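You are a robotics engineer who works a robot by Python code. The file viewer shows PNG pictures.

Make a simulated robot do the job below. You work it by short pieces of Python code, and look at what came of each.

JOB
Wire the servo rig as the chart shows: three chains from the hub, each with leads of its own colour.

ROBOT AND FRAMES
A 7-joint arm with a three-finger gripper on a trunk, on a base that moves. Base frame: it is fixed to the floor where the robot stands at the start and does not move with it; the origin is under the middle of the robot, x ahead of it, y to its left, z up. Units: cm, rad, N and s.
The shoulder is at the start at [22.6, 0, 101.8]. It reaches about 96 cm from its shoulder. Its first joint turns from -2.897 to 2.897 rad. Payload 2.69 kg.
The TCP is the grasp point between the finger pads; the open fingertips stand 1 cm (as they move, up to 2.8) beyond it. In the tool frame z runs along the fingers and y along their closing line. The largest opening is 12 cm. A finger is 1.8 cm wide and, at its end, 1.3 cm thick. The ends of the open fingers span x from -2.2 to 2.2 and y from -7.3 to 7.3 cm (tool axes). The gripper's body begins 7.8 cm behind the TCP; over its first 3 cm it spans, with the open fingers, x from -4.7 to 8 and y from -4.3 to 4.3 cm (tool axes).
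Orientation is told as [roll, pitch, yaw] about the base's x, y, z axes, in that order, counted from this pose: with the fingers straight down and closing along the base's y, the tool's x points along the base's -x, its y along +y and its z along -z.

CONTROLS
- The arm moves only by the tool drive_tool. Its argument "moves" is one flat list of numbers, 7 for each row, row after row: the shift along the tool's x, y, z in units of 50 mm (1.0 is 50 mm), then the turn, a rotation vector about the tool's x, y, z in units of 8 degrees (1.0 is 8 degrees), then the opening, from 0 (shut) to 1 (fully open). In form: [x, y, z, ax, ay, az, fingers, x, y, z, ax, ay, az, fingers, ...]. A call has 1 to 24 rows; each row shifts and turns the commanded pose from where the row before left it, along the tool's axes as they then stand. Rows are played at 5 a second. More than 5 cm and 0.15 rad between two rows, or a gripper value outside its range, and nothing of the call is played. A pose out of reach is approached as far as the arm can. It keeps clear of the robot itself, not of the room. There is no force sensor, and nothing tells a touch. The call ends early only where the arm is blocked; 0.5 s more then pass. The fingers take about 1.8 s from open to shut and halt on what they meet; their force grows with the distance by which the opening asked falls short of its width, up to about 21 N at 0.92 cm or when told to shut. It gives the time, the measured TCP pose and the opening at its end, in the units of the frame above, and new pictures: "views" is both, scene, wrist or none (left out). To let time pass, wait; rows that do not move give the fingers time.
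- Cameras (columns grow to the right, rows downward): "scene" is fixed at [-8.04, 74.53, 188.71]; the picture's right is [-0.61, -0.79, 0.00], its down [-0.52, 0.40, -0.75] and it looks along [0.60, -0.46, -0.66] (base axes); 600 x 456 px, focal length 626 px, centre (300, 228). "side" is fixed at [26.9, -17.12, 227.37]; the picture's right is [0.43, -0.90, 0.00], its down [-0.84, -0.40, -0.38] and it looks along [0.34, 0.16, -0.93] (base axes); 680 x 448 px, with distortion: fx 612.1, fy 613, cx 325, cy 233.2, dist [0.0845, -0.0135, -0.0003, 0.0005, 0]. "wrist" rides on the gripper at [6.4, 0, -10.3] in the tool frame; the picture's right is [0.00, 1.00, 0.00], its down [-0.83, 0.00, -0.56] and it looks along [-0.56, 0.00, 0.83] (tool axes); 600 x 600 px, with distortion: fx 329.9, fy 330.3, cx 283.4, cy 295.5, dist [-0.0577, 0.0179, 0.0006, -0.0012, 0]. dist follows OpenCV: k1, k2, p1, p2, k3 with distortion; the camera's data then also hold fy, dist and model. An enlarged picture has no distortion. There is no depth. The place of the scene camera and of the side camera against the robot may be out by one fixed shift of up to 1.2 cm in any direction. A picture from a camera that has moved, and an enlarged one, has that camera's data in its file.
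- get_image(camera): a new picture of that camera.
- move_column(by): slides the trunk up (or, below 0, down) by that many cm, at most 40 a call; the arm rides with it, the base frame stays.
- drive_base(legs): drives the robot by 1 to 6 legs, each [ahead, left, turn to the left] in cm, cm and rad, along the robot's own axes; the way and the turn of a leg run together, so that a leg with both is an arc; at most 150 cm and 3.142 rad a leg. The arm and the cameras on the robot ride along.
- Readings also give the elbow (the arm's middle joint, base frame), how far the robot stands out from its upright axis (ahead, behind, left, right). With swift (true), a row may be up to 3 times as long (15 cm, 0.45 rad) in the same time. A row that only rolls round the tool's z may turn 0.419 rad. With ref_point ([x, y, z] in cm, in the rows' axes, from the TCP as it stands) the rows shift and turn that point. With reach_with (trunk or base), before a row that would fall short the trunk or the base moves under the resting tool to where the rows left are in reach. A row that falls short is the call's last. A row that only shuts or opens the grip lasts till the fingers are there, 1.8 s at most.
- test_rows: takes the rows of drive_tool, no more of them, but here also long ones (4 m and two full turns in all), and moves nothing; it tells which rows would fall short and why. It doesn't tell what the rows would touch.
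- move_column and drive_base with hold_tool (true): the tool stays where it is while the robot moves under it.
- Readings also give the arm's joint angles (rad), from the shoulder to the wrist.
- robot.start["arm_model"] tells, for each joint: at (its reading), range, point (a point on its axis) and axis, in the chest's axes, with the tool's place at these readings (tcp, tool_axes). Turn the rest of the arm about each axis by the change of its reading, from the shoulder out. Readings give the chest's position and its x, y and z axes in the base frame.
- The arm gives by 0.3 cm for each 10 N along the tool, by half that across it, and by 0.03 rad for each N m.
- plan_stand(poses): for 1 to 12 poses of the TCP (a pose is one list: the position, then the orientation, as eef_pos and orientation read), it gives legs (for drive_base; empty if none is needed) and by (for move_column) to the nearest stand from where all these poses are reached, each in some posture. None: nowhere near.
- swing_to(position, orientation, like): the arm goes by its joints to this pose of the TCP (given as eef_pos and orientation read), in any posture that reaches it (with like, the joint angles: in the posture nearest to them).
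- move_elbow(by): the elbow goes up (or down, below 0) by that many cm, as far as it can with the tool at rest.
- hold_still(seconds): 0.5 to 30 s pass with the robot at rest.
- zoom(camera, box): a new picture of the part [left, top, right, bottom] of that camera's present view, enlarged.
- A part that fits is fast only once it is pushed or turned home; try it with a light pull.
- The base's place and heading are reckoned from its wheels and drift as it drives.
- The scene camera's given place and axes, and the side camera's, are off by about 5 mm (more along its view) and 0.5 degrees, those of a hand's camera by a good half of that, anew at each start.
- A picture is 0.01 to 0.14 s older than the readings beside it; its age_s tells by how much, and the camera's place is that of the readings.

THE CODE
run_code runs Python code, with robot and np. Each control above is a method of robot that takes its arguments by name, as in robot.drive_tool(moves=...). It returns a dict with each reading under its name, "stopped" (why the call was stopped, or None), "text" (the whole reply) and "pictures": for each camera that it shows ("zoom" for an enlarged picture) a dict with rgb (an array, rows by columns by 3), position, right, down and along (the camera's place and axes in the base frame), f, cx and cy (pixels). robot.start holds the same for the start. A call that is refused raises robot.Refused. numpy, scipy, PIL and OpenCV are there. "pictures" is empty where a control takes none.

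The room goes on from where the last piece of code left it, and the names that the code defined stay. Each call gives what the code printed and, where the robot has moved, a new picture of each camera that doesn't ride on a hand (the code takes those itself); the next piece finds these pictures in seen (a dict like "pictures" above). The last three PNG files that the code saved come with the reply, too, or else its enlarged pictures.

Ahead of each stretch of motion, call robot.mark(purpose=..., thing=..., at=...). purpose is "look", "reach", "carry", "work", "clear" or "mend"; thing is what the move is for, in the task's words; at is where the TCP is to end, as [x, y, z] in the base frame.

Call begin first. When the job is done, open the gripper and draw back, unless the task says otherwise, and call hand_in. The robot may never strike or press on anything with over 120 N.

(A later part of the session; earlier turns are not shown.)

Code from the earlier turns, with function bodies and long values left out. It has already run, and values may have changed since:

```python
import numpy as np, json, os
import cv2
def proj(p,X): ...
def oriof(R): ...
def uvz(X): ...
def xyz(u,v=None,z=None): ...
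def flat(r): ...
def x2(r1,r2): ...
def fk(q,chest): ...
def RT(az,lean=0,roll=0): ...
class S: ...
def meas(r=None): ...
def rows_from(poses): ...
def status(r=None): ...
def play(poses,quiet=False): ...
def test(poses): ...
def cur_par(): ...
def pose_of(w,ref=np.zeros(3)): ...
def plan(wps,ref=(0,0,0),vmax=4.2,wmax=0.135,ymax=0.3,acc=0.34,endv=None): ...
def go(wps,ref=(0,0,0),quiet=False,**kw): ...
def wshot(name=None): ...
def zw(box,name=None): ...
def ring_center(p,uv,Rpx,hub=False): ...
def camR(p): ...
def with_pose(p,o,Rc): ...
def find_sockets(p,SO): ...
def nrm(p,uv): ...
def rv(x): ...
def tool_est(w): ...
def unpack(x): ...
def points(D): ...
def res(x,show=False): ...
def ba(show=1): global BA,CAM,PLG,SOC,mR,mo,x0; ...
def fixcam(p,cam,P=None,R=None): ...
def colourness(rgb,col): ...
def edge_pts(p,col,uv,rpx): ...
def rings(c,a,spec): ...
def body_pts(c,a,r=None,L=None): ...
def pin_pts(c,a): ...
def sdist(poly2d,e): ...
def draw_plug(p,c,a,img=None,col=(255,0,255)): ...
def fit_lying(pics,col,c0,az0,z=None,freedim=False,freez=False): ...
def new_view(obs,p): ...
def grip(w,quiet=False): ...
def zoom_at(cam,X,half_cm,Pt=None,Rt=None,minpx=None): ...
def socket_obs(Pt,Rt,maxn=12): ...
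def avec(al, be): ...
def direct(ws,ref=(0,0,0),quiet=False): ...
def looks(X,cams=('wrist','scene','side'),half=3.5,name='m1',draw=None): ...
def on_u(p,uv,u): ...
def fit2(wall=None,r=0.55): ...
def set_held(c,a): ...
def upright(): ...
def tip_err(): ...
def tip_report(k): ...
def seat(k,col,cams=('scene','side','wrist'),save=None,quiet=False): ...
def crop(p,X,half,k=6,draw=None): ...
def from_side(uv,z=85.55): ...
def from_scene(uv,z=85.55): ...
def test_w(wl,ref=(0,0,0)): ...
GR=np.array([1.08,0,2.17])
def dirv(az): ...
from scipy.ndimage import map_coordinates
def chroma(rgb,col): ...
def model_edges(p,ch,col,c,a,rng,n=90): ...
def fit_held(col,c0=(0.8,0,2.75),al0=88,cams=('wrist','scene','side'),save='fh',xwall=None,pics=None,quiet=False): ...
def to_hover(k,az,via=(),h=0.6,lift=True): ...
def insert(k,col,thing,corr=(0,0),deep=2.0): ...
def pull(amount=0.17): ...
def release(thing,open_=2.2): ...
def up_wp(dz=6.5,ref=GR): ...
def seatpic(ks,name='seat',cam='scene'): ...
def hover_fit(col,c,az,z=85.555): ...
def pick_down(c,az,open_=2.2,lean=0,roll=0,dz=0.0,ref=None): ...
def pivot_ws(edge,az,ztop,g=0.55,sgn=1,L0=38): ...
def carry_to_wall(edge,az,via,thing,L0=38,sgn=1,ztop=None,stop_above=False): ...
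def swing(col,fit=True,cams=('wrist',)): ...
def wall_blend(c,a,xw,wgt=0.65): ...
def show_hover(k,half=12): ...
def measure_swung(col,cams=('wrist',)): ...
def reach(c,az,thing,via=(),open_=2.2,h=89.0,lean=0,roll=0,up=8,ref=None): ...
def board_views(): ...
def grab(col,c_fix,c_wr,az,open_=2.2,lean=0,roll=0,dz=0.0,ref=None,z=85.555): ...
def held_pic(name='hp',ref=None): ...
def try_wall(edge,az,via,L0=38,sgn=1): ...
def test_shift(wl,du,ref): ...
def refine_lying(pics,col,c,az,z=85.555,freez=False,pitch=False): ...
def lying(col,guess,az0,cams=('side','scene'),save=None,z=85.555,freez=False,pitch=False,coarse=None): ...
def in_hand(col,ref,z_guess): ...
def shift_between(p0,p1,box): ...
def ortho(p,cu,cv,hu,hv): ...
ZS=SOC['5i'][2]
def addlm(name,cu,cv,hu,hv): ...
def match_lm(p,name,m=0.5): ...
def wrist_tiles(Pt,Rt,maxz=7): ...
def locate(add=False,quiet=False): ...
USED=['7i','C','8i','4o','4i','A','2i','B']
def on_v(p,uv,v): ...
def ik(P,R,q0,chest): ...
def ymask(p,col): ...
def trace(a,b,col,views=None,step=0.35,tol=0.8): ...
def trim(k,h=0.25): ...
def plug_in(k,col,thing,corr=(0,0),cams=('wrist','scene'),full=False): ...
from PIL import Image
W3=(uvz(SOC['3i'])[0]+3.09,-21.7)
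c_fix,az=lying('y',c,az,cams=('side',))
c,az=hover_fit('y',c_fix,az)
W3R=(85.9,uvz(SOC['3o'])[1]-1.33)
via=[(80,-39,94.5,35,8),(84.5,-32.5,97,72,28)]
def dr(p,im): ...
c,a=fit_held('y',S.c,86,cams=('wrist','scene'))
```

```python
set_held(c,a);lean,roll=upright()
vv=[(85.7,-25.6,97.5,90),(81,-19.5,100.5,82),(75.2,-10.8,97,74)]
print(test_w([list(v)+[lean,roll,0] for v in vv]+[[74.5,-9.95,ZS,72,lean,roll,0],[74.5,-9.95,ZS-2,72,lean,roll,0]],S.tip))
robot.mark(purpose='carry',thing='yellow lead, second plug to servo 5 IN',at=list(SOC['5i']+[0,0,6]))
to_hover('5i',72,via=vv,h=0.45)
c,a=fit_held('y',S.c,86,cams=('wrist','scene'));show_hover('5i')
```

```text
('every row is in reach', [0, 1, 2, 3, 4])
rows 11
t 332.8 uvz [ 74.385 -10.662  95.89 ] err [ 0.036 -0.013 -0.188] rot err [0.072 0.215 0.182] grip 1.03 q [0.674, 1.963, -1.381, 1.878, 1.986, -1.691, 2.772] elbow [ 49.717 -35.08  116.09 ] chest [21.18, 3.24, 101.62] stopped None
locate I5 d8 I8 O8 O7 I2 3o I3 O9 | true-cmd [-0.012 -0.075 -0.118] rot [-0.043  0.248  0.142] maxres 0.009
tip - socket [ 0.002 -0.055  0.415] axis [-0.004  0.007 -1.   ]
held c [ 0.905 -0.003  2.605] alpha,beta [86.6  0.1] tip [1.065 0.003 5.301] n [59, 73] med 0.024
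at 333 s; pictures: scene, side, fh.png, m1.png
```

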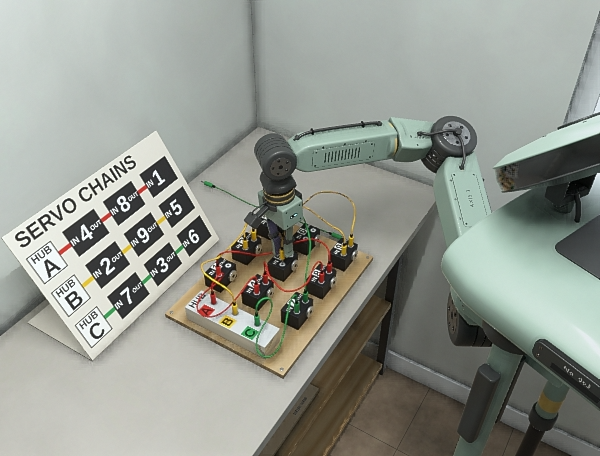

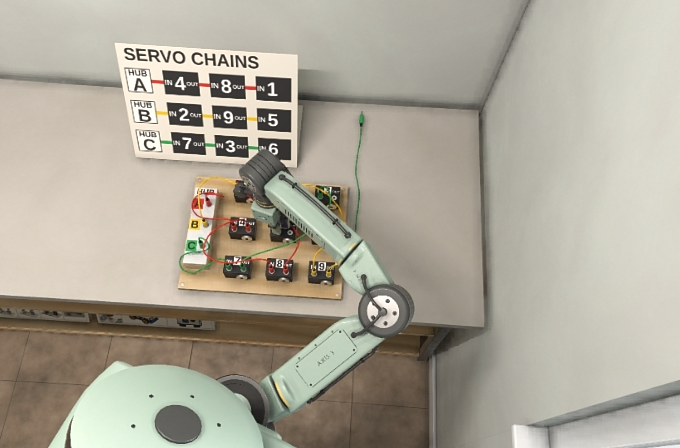

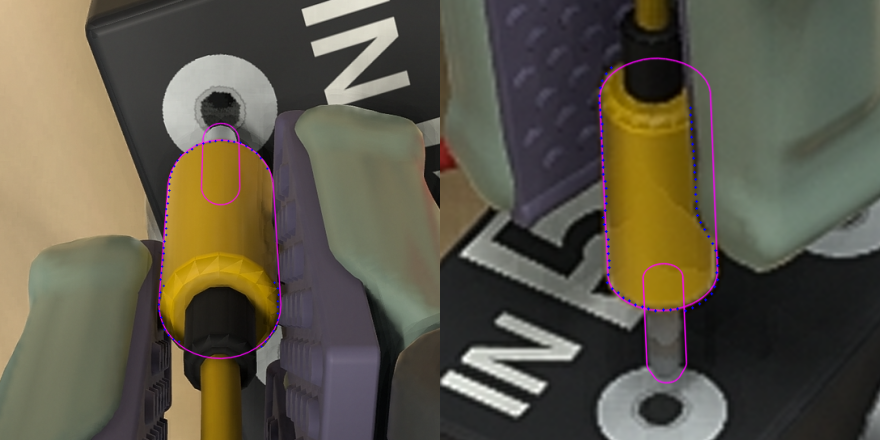

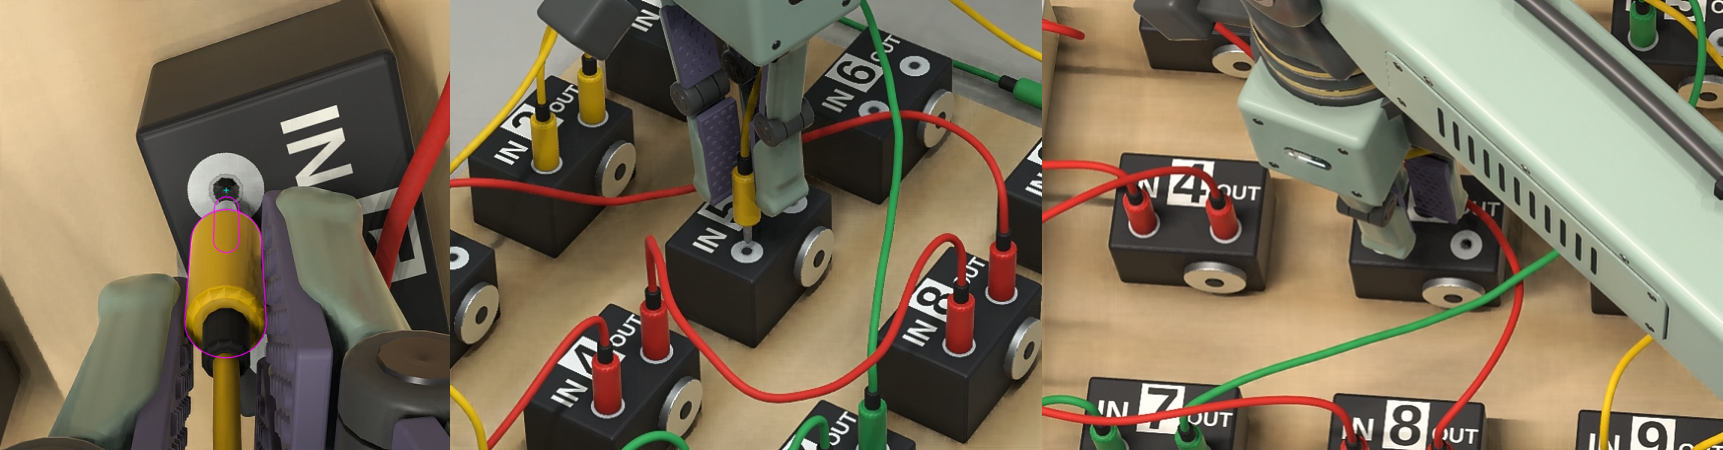

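```python
set_held(c,a);tip_report('5i')
ok=plug_in('5i','y','yellow lead, second plug into servo 5 IN');print(ok)
if ok: USED.append('5i')
o=looks(xyz(73,-18,95),half=16)
```

```text
tip - socket [-0.012 -0.099  0.397] axis [-0.01 -0.01 -1.  ]
locate d8 I8 O8 I3 3o O9 | true-cmd [ 0.009 -0.072  0.501] rot [-0.034  0.135  0.001] maxres 0.003
tip - socket [ 0.014 -0.006 -1.382] axis [-0.001 -0.002 -1.   ]
held c [ 0.92  -0.006  2.54 ] alpha,beta [87.2  0. ] tip [ 1.051 -0.004  5.237] n [65, 73] med 0.021
lag 0.62 shoulder over socket [0.013 0.002 0.082]
pull: hand rose 0.186 lag 0.01
False
at 335 s; pictures: scene, side, fh.png, m1.png
```

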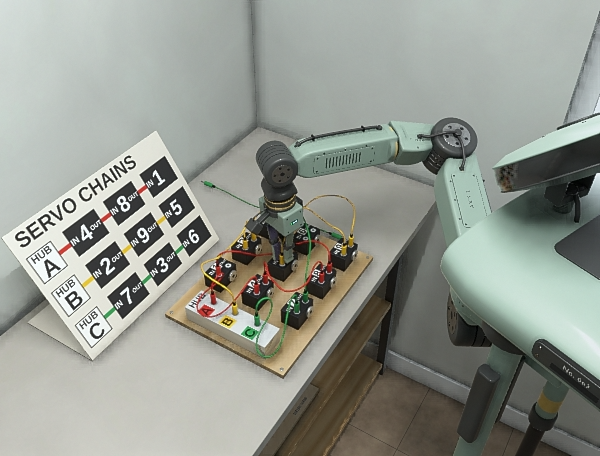

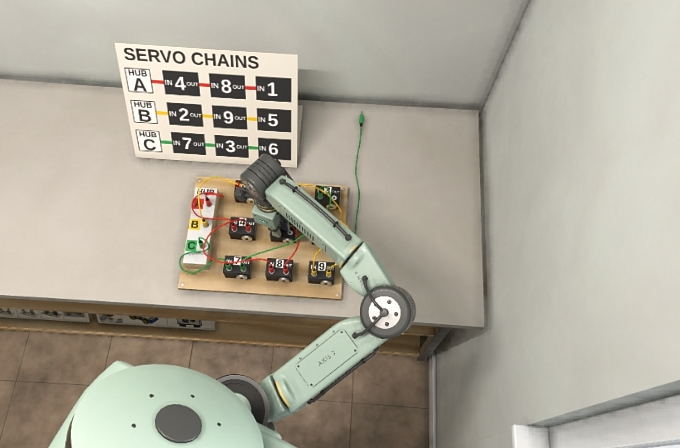

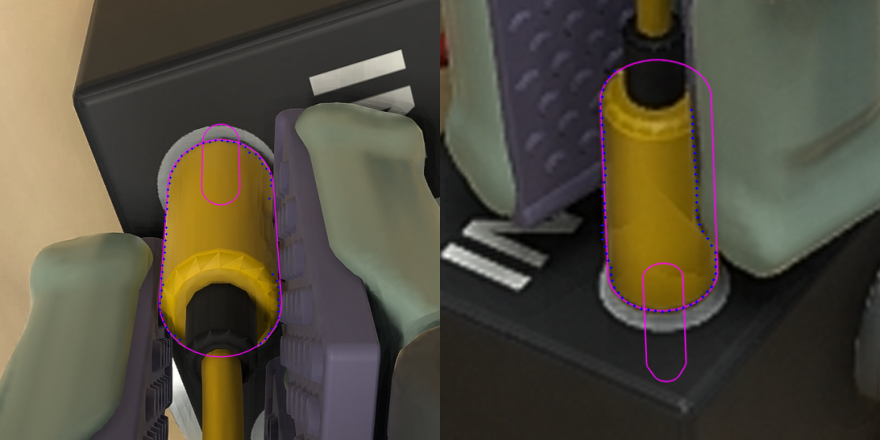

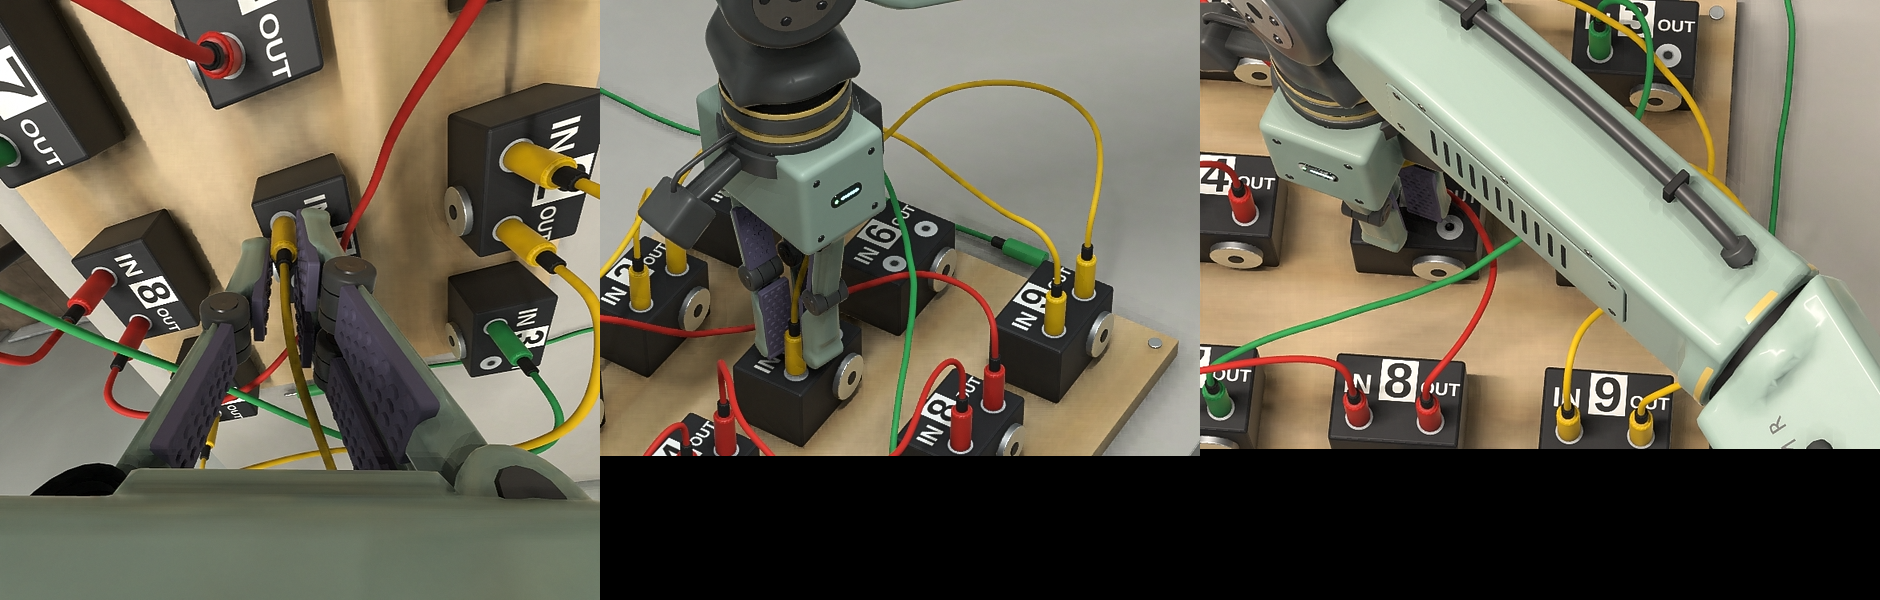

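```python
locate()
old=S.pics
c,a=fit_held('y',S.c,87,cams=('wrist','scene'))
print('shoulder',uvz(S.Pt+S.Rt@(c+a*1.3)-SOC['5i']))
for l in S.log[-3:]: print(uvz(np.array(l[3]['eef_pos'])-l[0]), uvz(np.array(l[3]['eef_pos'])))
X=SOC['5i']+[0,0,1.0]
Image.fromarray(np.concatenate([cv2.resize(crop(p,X,1.8,4,lambda q,im:im),(480,480),interpolation=cv2.INTER_AREA) for p in (old[1],S.pics[1])],1)).save('cmp.png')
```

```text
locate d8 I8 O8 I2 3o I3 O9 | true-cmd [ 0.007 -0.069 -0.101] rot [-0.047  0.095  0.084] maxres 0.005
held c [ 0.913 -0.005  2.578] alpha,beta [87.2 -0. ] tip [ 1.045 -0.006  5.275] n [64, 73] med 0.029
shoulder [ 0.009 -0.006  0.23 ]
[ 0.036 -0.013 -0.188] [ 74.385 -10.662  95.89 ]
[ 0.011 -0.065  0.427] [ 74.318 -10.668  94.1  ]
[ 0.142 -0.03  -0.201] [ 74.45  -10.633  94.26 ]
at 335 s; pictures: fh.png, cmp.png
```

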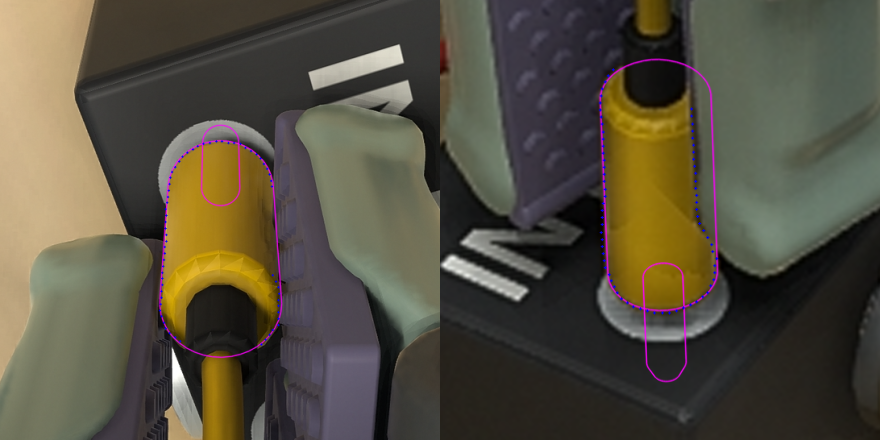

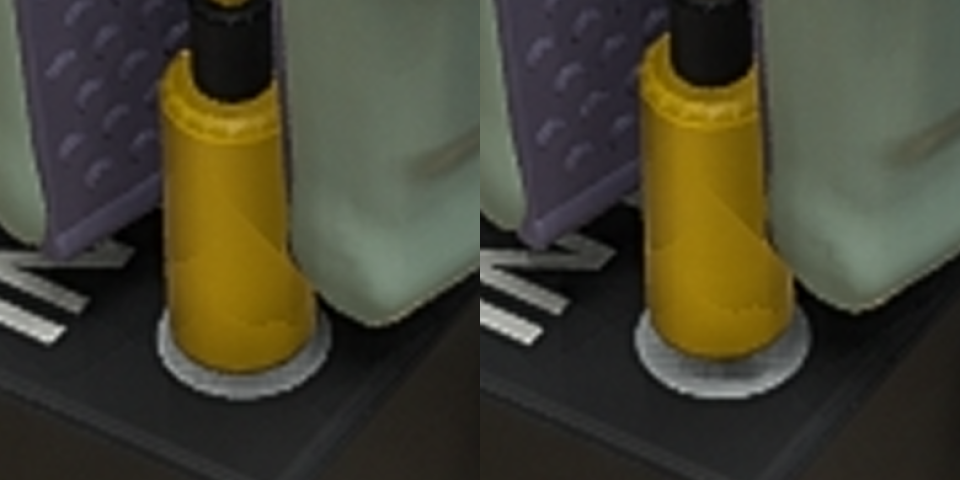

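```python
set_held(c,a);I=S.ins;s=I['s'];lean,roll=upright()
robot.mark(purpose='mend',thing='yellow lead, second plug: lift it clear of servo 5 IN to press it home again',at=list(SOC['5i']+[0,0,6]))
direct([[s[0],s[1],s[2]+h,I['az'],I['lean'],I['roll'],0] for h in (-0.6,0.2,0.6)],S.tip,quiet=True)
locate();tip_report('5i')
c,a=fit_held('y',S.c,87,cams=('wrist','scene'));set_held(c,a);tip_report('5i');show_hover('5i')
```

```text
locate I5 d8 I8 O8 O7 I2 3o I3 O9 | true-cmd [-0.036 -0.111  0.224] rot [-0.162  0.181  0.145] maxres 0.007
tip - socket [-0.015 -0.046  0.942] axis [-0.004 -0.01  -1.   ]
held c [ 0.909 -0.004  2.6  ] alpha,beta [87.5  0.2] tip [1.029 0.004 5.298] n [60, 75] med 0.038
tip - socket [-0.011 -0.065  0.92 ] axis [-0.002 -0.016 -1.   ]
at 336 s; pictures: scene, side, fh.png, m1.png
```

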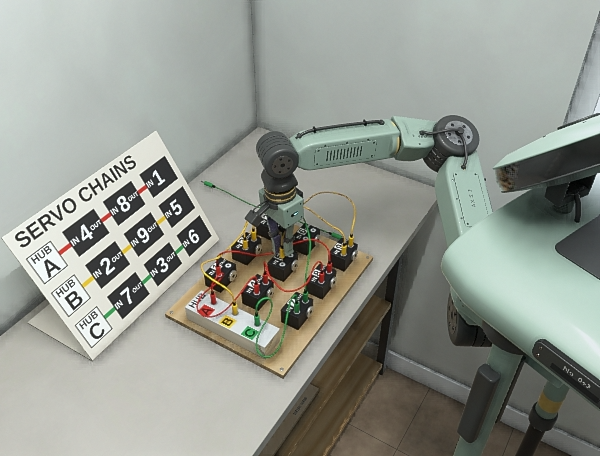

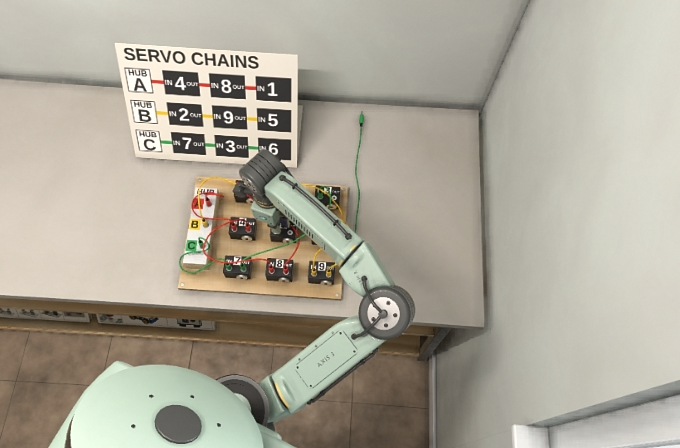

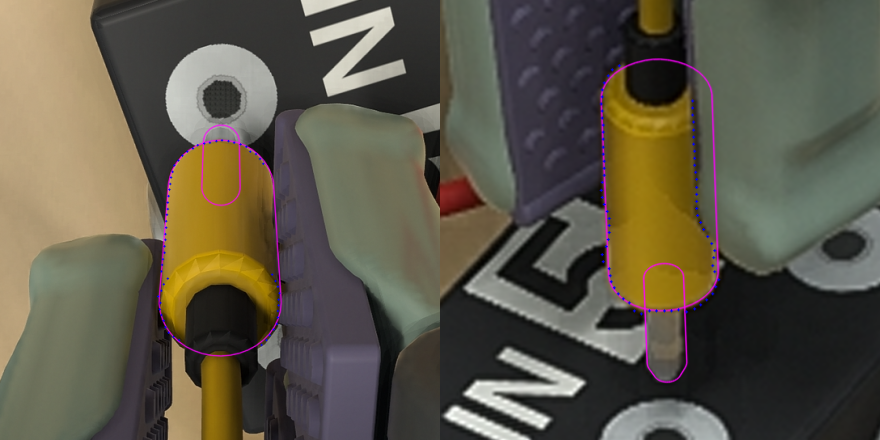

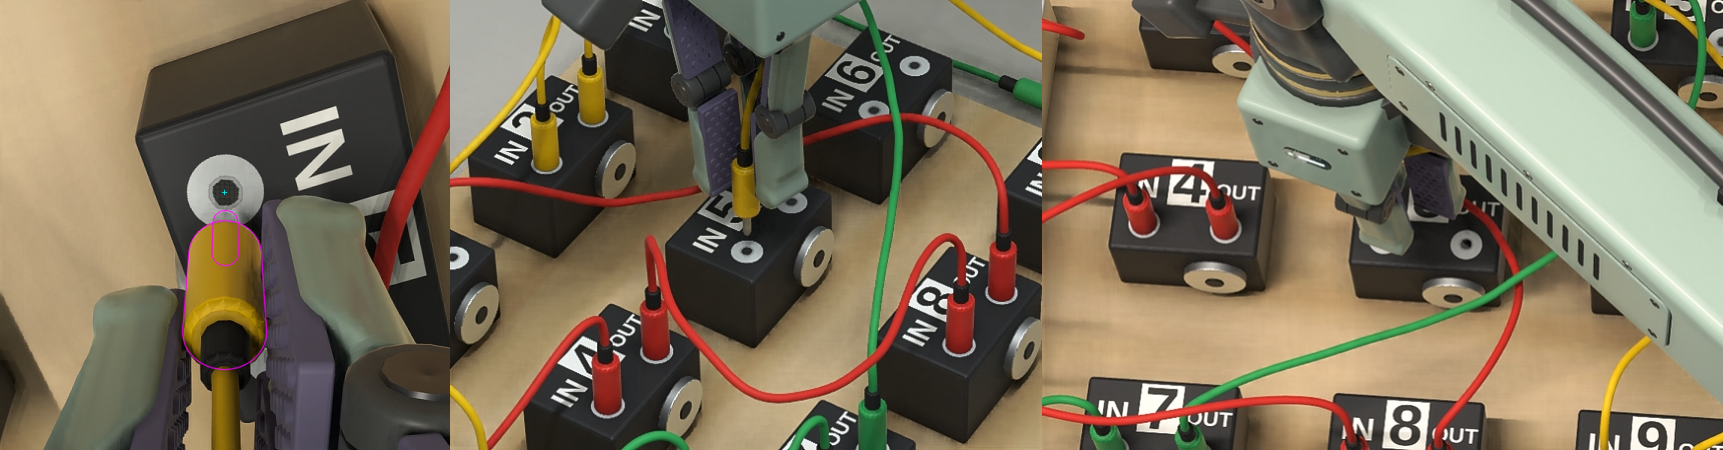

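```python
ok=plug_in('5i','y','yellow lead, second plug into servo 5 IN');print(ok)
old=S.pics
c,a=fit_held('y',S.c,87,cams=('wrist','scene'))
print('shoulder',uvz(S.Pt+S.Rt@(c+a*1.3)-SOC['5i']))
for l in S.log[-3:]: print(uvz(np.array(l[3]['eef_pos'])-l[0]), uvz(np.array(l[3]['eef_pos'])))
Image.fromarray(np.concatenate([cv2.resize(crop(p,X,1.8,4,lambda q,im:im),(480,480),interpolation=cv2.INTER_AREA) for p in (old[1],S.pics[1])],1)).save('cmp.png')
```

```text
locate d8 I8 O8 I3 3o O9 | true-cmd [ 0.024 -0.063  0.771] rot [-0.149 -0.116  0.13 ] maxres 0.005
tip - socket [ 0.047  0.004 -1.457] axis [-0.002 -0.005 -1.   ]
held c [ 0.89  -0.008  2.579] alpha,beta [88.1 -0.1] tip [ 0.981 -0.011  5.278] n [63, 74] med 0.026
lag 0.54 shoulder over socket [ 0.031 -0.017 -0.034]
pull: hand rose -0.012 lag -0.18
True
held c [ 0.906 -0.006  2.544] alpha,beta [88.2 -0. ] tip [ 0.991 -0.006  5.243] n [63, 74] med 0.027
shoulder [ 0.02  -0.006 -0.013]
[-0.072 -0.257  0.174] [ 74.25  -10.845  96.42 ]
[ 0.03  -0.106  0.686] [ 74.347 -10.733  94.   ]
[ 0.043 -0.101 -0.028] [ 74.36  -10.727  94.   ]
at 338 s; pictures: scene, side, fh.png, cmp.png
```

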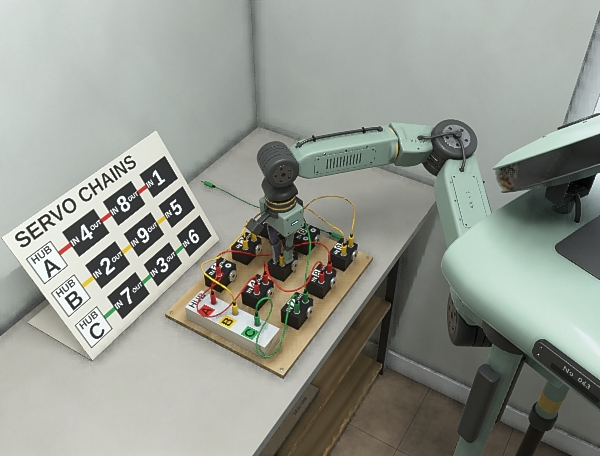

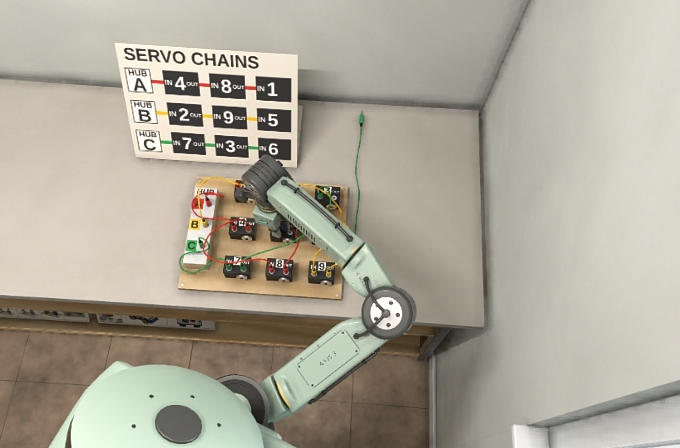

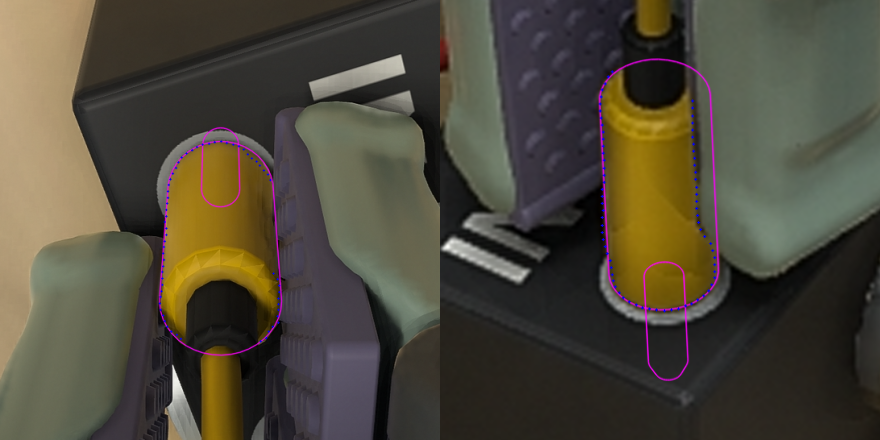

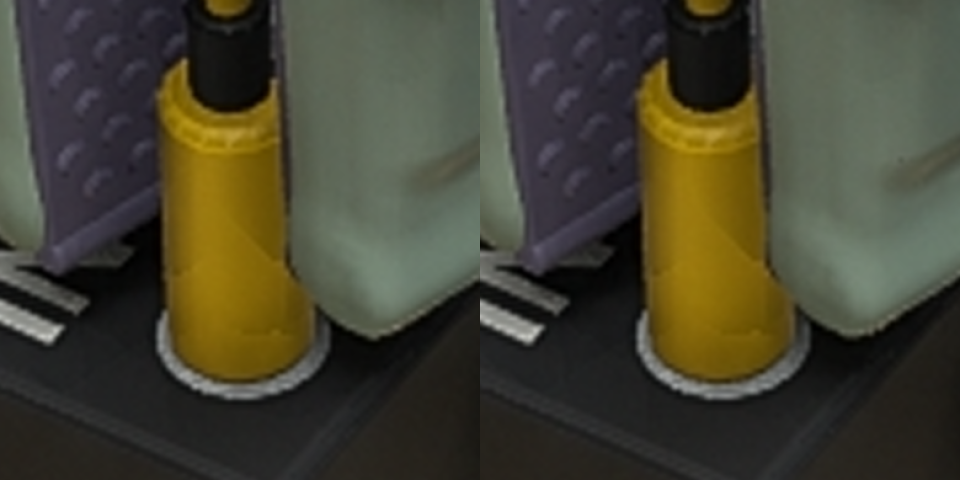

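```python
USED.append('5i')
release('yellow lead, second plug in servo 5 IN')
c_fix=PLG['G1n']
robot.mark(purpose='reach',thing='green lead, first plug (for servo 6 IN)',at=list(c_fix+[0,0,2.2]))
wps=[up_wp(9.5),[73.5,-20,108.5,115,4,0,2.0],[71.5,-33,106,165,2,0,1.8],[71.1,-36.5,97,180,0,0,1.7]]
print(test_w(wps,GR))
go(wps,GR,wmax=0.148,vmax=4.6);locate()
board_views()
qY=trace('2o','9i','y');qY3=trace('5i','9o','y');qG=trace('3i','7o','g')
o=looks(xyz(75,-18,94),cams=('scene','side'),half=18)
```

```text
('every row is in reach', [0, 1, 2, 3])
rows 18
t 343.3 uvz [ 71.765 -36.538  98.91 ] err [-0.415 -0.038 -0.26 ] rot err [ 0.115 -0.114  0.196] grip 1.68 q [1.094, 1.848, -1.288, 1.641, 1.876, -1.819, 0.26] elbow [ 37.354 -42.173 112.58 ] chest [21.15, 3.22, 101.75] stopped None
locate O9 I6 O6 O2 | true-cmd [-0.449 -0.014 -0.083] rot [ 0.004 -0.122  0.111] maxres 0.005
2o 9i len 34.0 (84.4,-13.3,94.0) (84.8,-14.7,95.7) (84.3,-16.8,96.7) (83.7,-19.1,96.9) (82.5,-21.2,96.7) (81.2,-23.0,95.9) (79.8,-24.6,94.8) (77.7,-25.6,94.0) (75.4,-25.3,93.7) (73.3,-24.2,94.0) (71.3,-23.0,94.6) (69.4,-21.7,95.5) (67.6,-20.5,96.5) (65.5,-20.1,96.1) (64.5,-20.1,94.0)
5i 9o len 33.6 (74.5,-9.9,94.0) (75.1,-11.4,95.7) (75.2,-13.4,96.9) (75.2,-15.6,98.0) (75.2,-17.9,98.6) (75.2,-20.3,98.7) (75.2,-22.6,98.6) (74.9,-25.0,98.3) (73.5,-26.9,98.3) (71.6,-28.3,98.3) (69.3,-28.8,98.0) (67.1,-28.0,97.8) (65.6,-26.3,97.1) (64.8,-24.4,96.0) (64.4,-23.2,94.0)
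3i 7o len 34.6 (84.5,-19.9,93.8) (84.4,-20.5,96.1) (82.9,-22.2,96.6) (80.4,-22.4,96.5) (78.1,-22.0,96.1) (76.0,-20.8,95.6) (74.2,-19.2,95.5) (72.4,-17.4,95.5) (70.9,-15.5,95.2) (69.5,-13.5,95.2) (68.4,-11.3,95.5) (67.3,-9.1,95.9) (66.3,-6.9,96.2) (65.4,-4.7,95.7) (64.5,-3.5,94.0)
at 343 s; pictures: scene, side, m1.png
```

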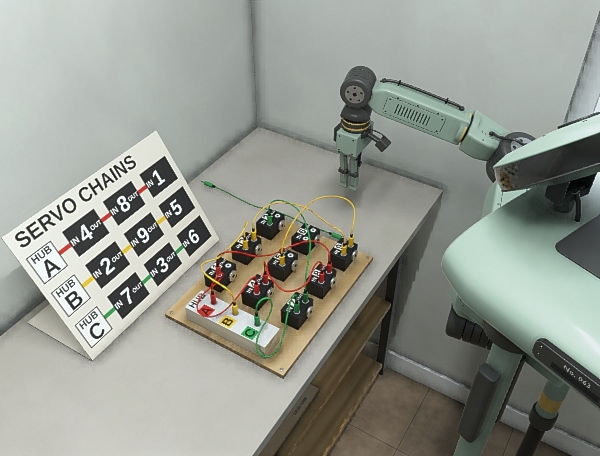

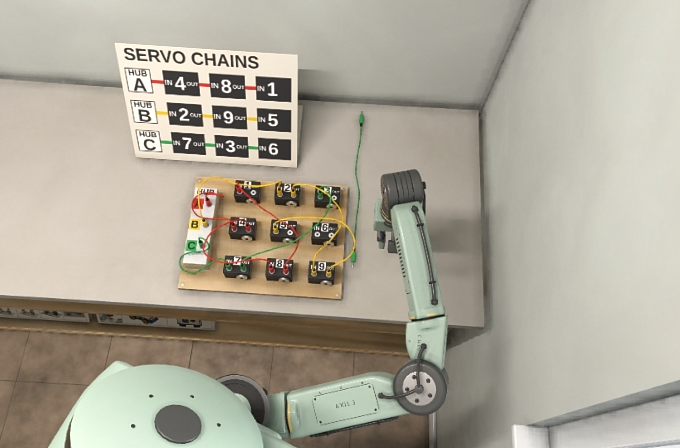

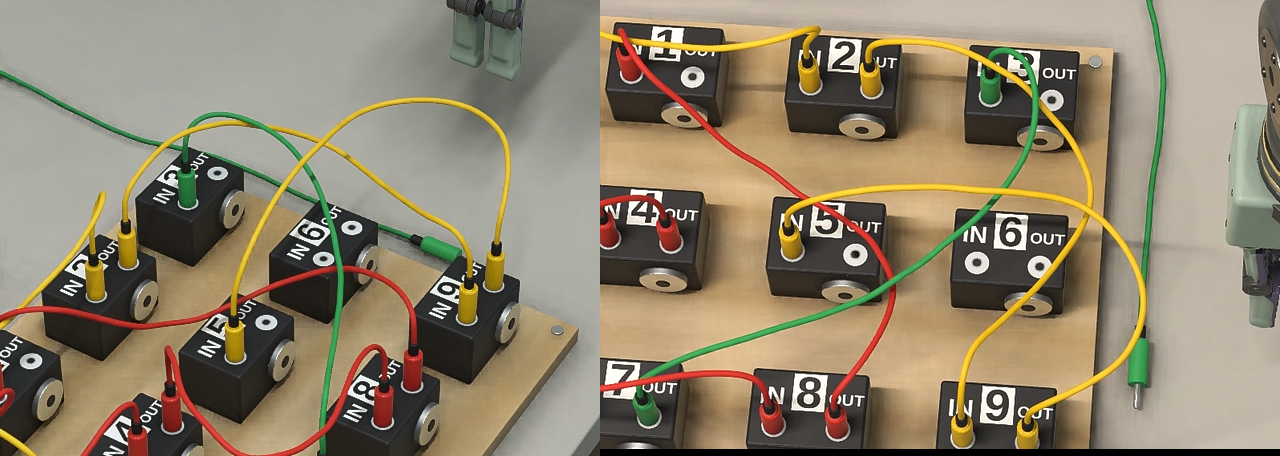

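```python
COLS={'A':'r','4i':'r','4o':'r','8i':'r','8o':'r','1i':'r','B':'y','2i':'y','2o':'y','9i':'y','9o':'y','5i':'y','C':'g','7i':'g','7o':'g','3i':'g','3o':'g','6i':'g'}
def depth_check(keys,cam='scene',name='depth'):
    ims=[];res={}
    for k in keys:
        X=SOC[k];p=fixcam(zoom_at(cam,X+[0,0,0.5],2,S.Pt,S.Rt),cam,S.Pt,S.Rt)
        d=p['position']-X;hd=np.array([d[0],d[1],0]);hd/=np.linalg.norm(hd);el=np.arctan2(d[2],np.hypot(d[0],d[1]));sd=np.cross([0,0,1],hd)
        rgb=p['rgb'].astype(float);r=np.arange(0.2,1.15,0.005);out=[]
        for ang in np.radians([-24,-16,-8,0,8,16,24]):
            dv=hd*np.cos(ang)+sd*np.sin(ang);uv=proj(p,X+r[:,None]*dv)
            pr=np.stack([map_coordinates(rgb[...,c],[uv[:,1],uv[:,0]],order=1) for c in range(3)],1)
            mn=pr.min(1);i0=int(np.argmax(mn));hi=mn[i0];lo_in=np.median(mn[:15]);lo_out=np.median(mn[-15:])
            a=i0
            while a>0 and mn[a]>(hi+lo_in)/2: a-=1
            b=i0
            while b<len(r)-1 and mn[b]>(hi+lo_out)/2: b+=1
            out.append(r[b]-r[a])
        res[k]=(np.median(out),np.degrees(el))
        im=cv2.resize(crop(p,X+[0,0,0.35],1.15,5,lambda q,im:im),(260,260),interpolation=cv2.INTER_AREA)
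        cv2.putText(im,'%s %.2f'%(k,np.median(out)),(4,20),0,0.65,(0,255,255),2);ims.append(im)
    n=len(ims);cols=6;ims+=[np.zeros_like(ims[0])]*(-n%cols)
    Image.fromarray(np.concatenate([np.concatenate(ims[i:i+cols],1) for i in range(0,len(ims),cols)],0)).save(name+'.png')
    print({k:(round(v[0],3),round(v[1])) for k,v in res.items()})
depth_check([k for k in COLS if k in USED])
```

```text
{'A': (np.float64(0.45), 48), '4i': (np.float64(0.155), 47), '4o': (np.float64(0.165), 46), '8i': (np.float64(0.145), 46), '8o': (np.float64(0.145), 45), '1i': (np.float64(0.16), 45), 'B': (np.float64(0.455), 49), '2i': (np.float64(0.145), 43), '2o': (np.float64(0.15), 42), '9i': (np.float64(0.14), 44), '9o': (np.float64(0.14), 43), '5i': (np.float64(0.15), 45), 'C': (np.float64(0.45), 50), '7i': (np.float64(0.145), 49), '7o': (np.float64(0.14), 48), '3i': (np.float64(0.16), 41)}
at 343 s; pictures: depth.png
```

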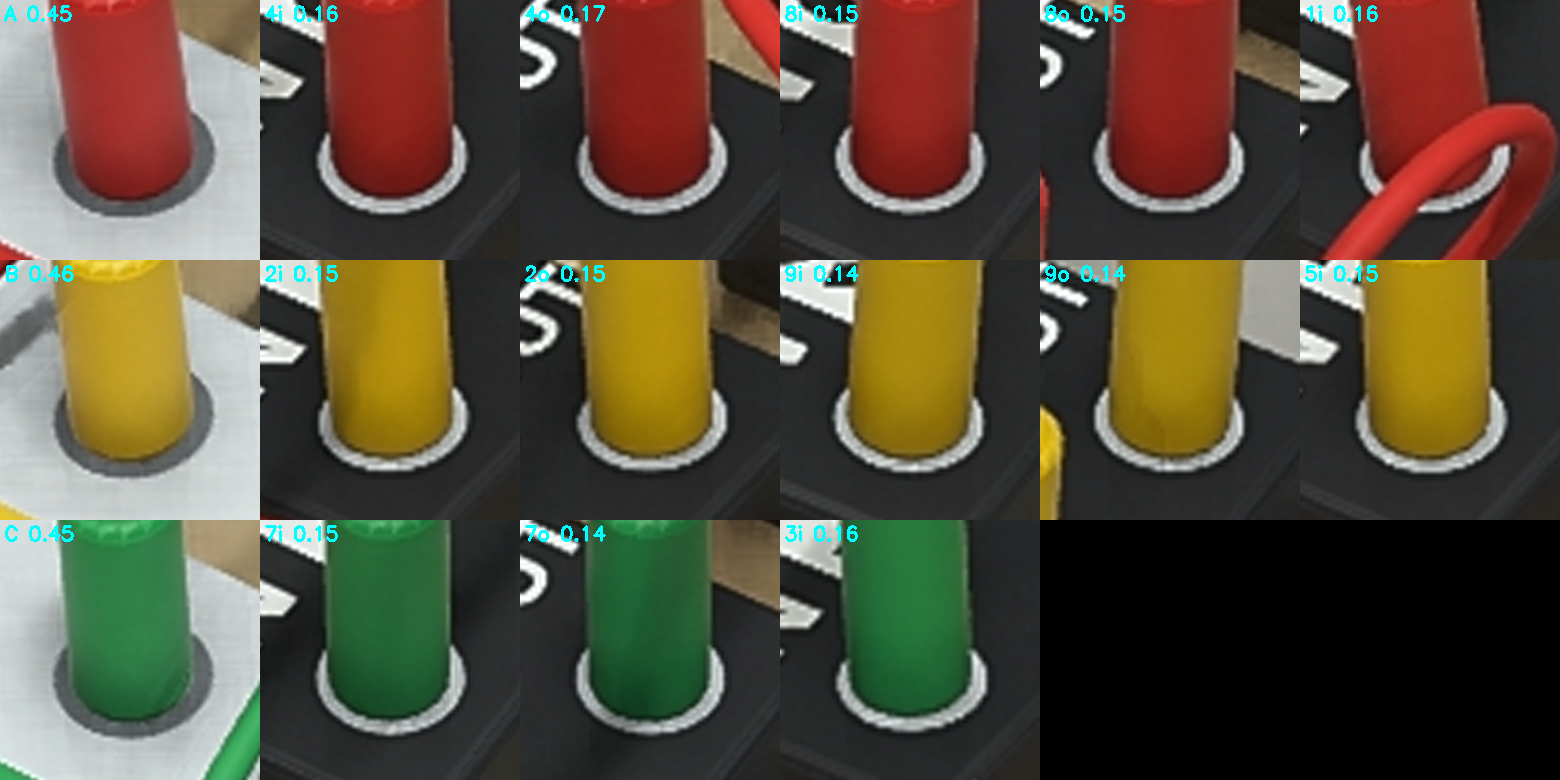

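```python
c_fix,az=lying('g',PLG['G1n'],180,cams=('side','scene'),save='ly');print(uvz(c_fix),az)
# board edge: triangulate the right top edge from scene+side by overlay
def dr(p,im):
    for u in (60,68,70,72,74,80):
        for zz,colr in ((86.2,(255,0,255)),(85.0,(0,255,255))):
            cv2.drawMarker(im,tuple(np.round(proj(p,xyz(u,-26.6,zz))).astype(int)),colr,cv2.MARKER_CROSS,5)
    return im
o=looks(xyz(69,-27,86),cams=('wrist','scene','side'),half=7,draw=dr)
```

```text
plug [ 71.122 -29.107  85.555] az 181.3 pitch 0.0 n [81, 90] med 0.025
[ 71.122 -29.107  85.555] 181.2709873597758
at 343 s; pictures: ly.png, m1.png
```

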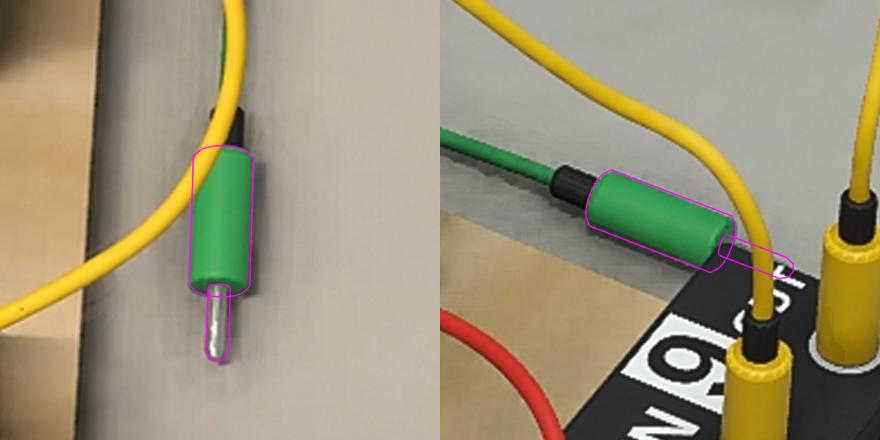

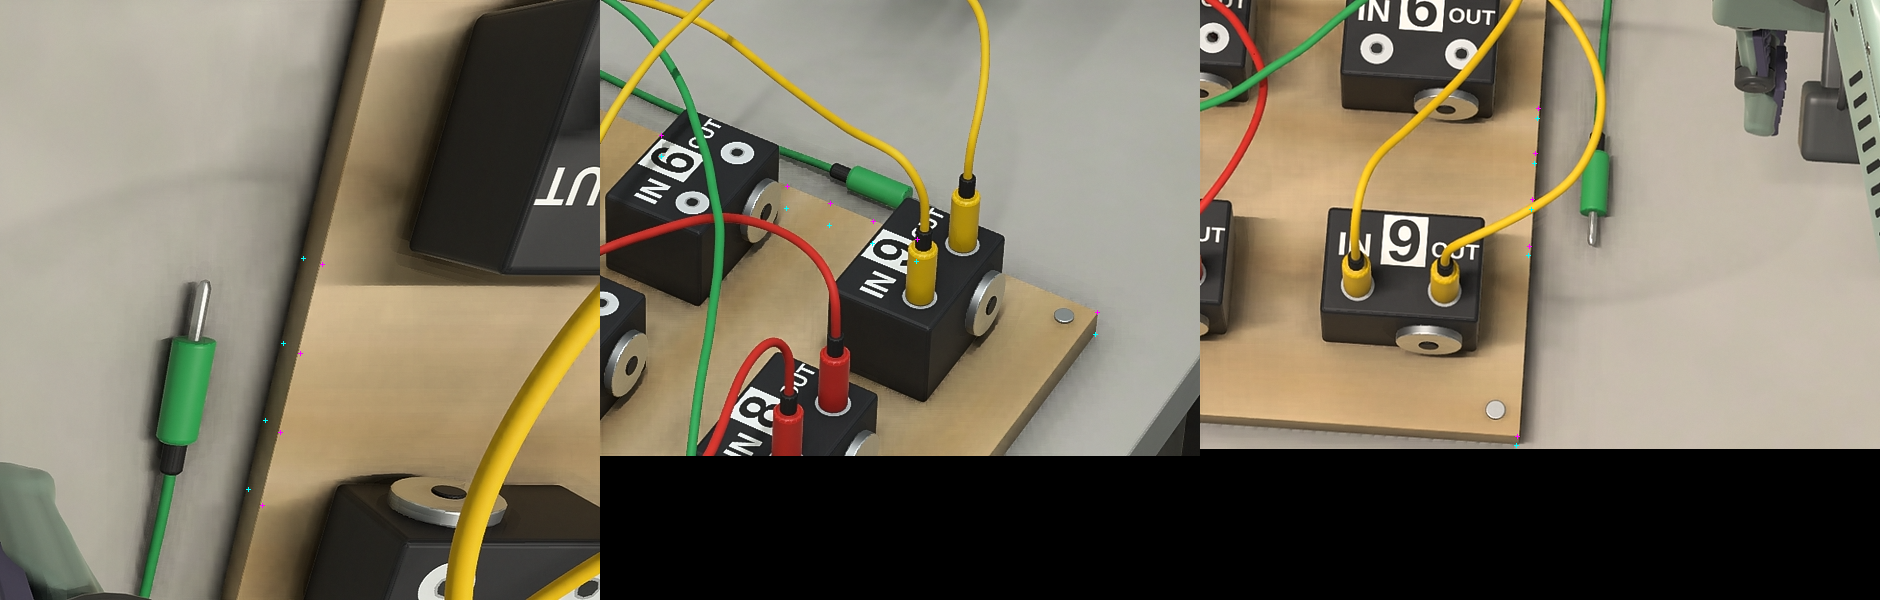

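```python
cu=uvz(c_fix);ref=GR+[0,0.24,0]
go([[cu[0]+0.1,-34.3,91.3,az,0,0,1.9],[cu[0]+0.15,-30.2,88.4,az,0,0,1.9],[cu[0]+0.15,cu[1],87.55,az,0,0,1.9]],ref)
locate()
c2,a2=in_hand('g',ref,85.555)
d=uvz(c2-(S.Pt+S.Rt@ref));print('plug - grip point',d,'az',round(a2,1),'wrist - fixed',uvz(c2-c_fix))
o=looks(xyz(71,-27,91),cams=('wrist','scene'),half=10)
```

```text
rows 5
t 344.8 uvz [ 72.123 -29.4    89.71 ] err [-0.234 -0.077 -0.01 ] rot err [ 0.115 -0.171  0.493] grip 1.86 q [1.061, 1.747, -1.4, 1.88, 1.787, -1.676, 0.463] elbow [ 38.812 -42.755 108.58 ] chest [21.12, 3.19, 101.78] stopped None
locate 6i O9 | true-cmd [-0.365 -0.166  0.113] rot [0.029 0.118 0.28 ] maxres 0.002
plug - grip point [ 0.195  0.134 -2.11 ] az 180.0 wrist - fixed [-0.024 -0.028  0.   ]
at 345 s; pictures: scene, side, hv.png, m1.png
```

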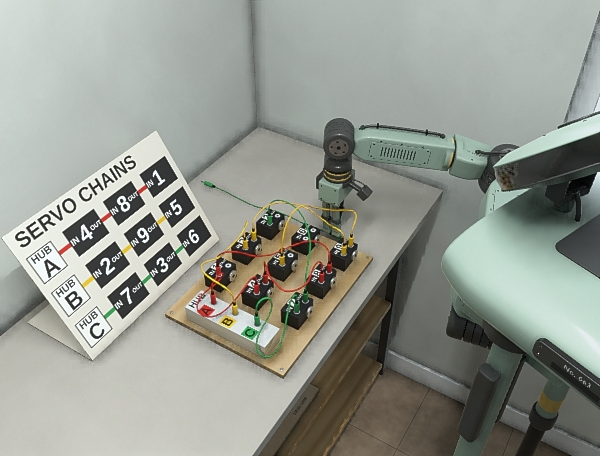

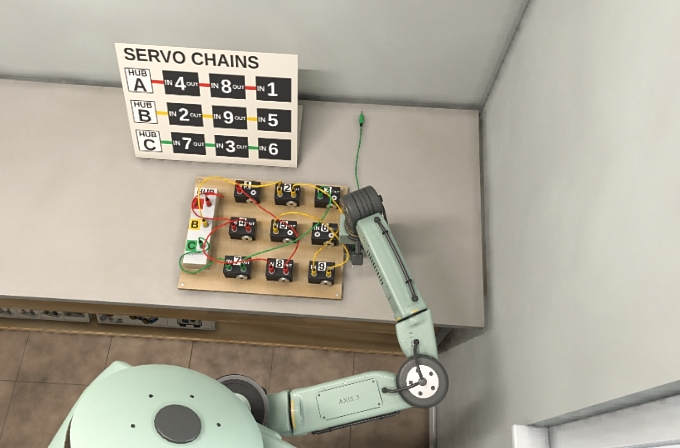

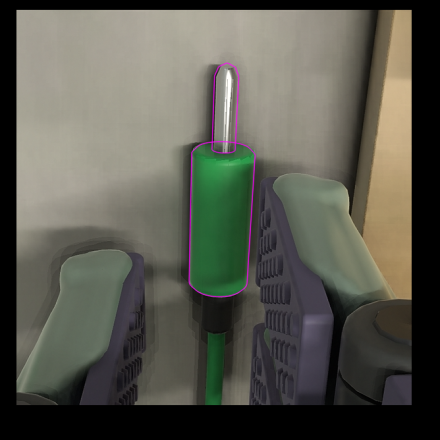

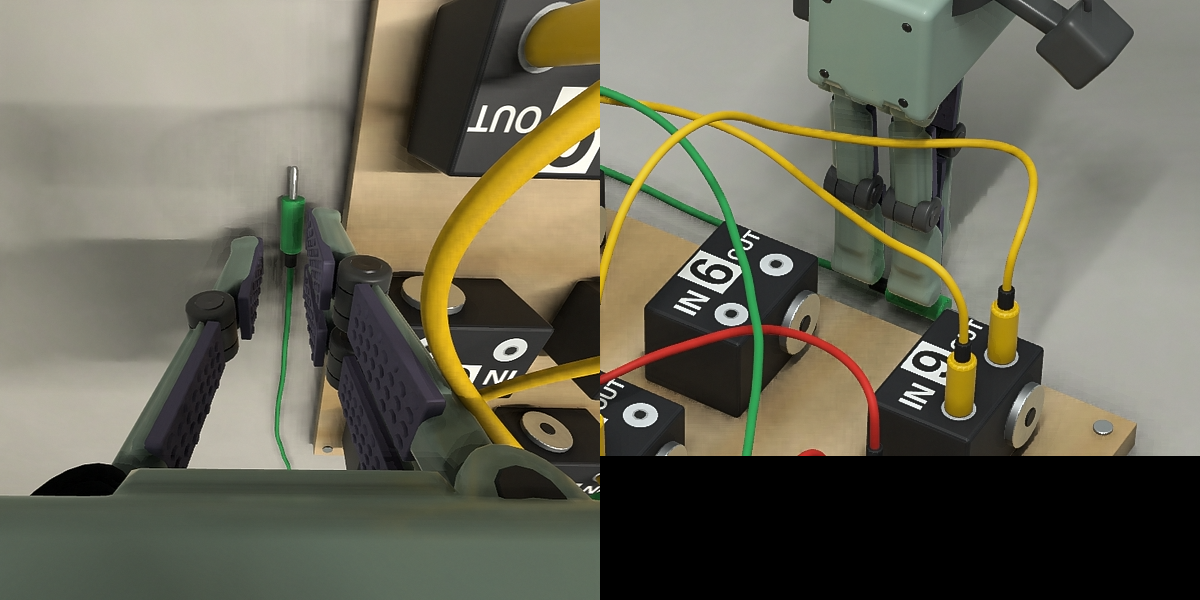

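```python
grab('g',c_fix,c2,180.6,open_=1.9,ref=ref)
held_pic()
```

```text
plug - grip point [-0.028  0.039 -0.32 ] az 180.2 ez -0.01
t 346.4 uvz [ 72.225 -29.107  87.75 ] err [-0.123  0.131  0.043] rot err [ 0.172 -0.114  0.528] grip 1.07 q [1.058, 1.726, -1.438, 1.894, 1.759, -1.644, 0.489] elbow [ 38.893 -42.712 108.08 ] chest [21.24, 3.31, 101.91] stopped None
at 346 s; pictures: scene, side, hv.png, hp.png
```

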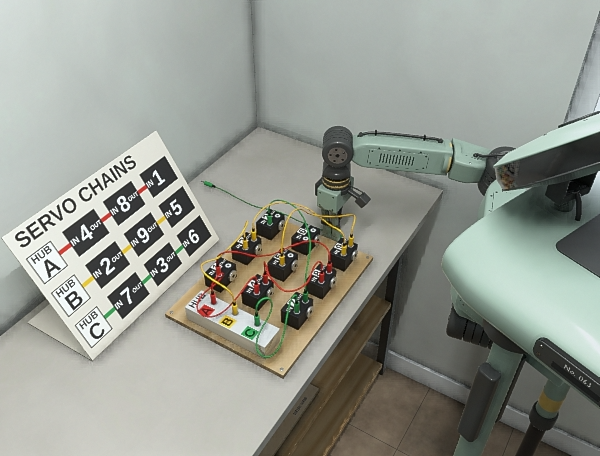

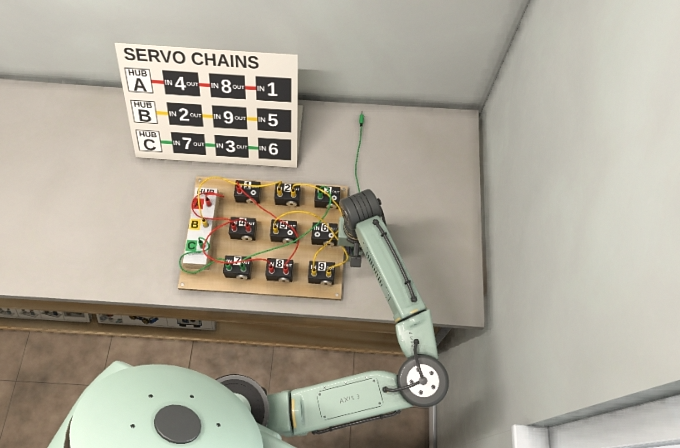

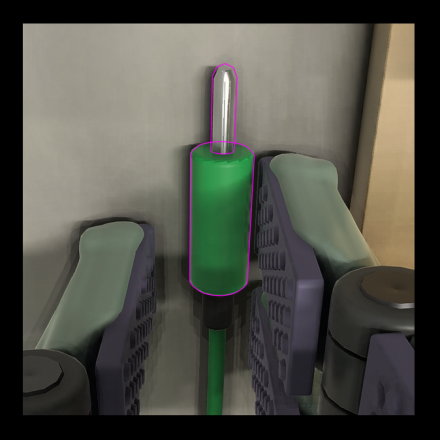

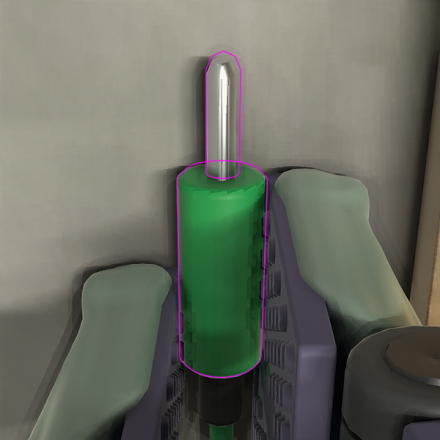

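```python
via=[[71.6,-34,92,180,4,0,0],[72,-39.5,102,180,12,0,0],[74,-44.5,113,180,24,0,0],[75,-47,121,180,35,0,0],[82,-36.5,111,180,36,0,0],[89.5,-24.5,99,180,38,0,0]]
W3b=(W3[0],-22.2)
print(try_wall(W3b,180,via))
carry_to_wall(W3b,180,via,'green lead, first plug to servo 6 IN',stop_above=True)
o=looks(xyz(86,-22,93),half=13)
```

```text
(23, 'every row is in reach')
rows 22
t 351.4 uvz [ 89.805 -22.436  96.61 ] err [-0.157 -0.236  0.196] rot err [-0.086 -0.388  0.109] grip 1.07 q [0.883, 1.761, -1.363, 1.843, 1.407, -1.18, 0.686] elbow [ 44.391 -40.37  108.9  ] chest [21.04, 3.23, 101.5] stopped None
locate  | true-cmd [ 0.    0.   -0.08] rot [0. 0. 0.] maxres None
at 352 s; pictures: scene, side, m1.png
```

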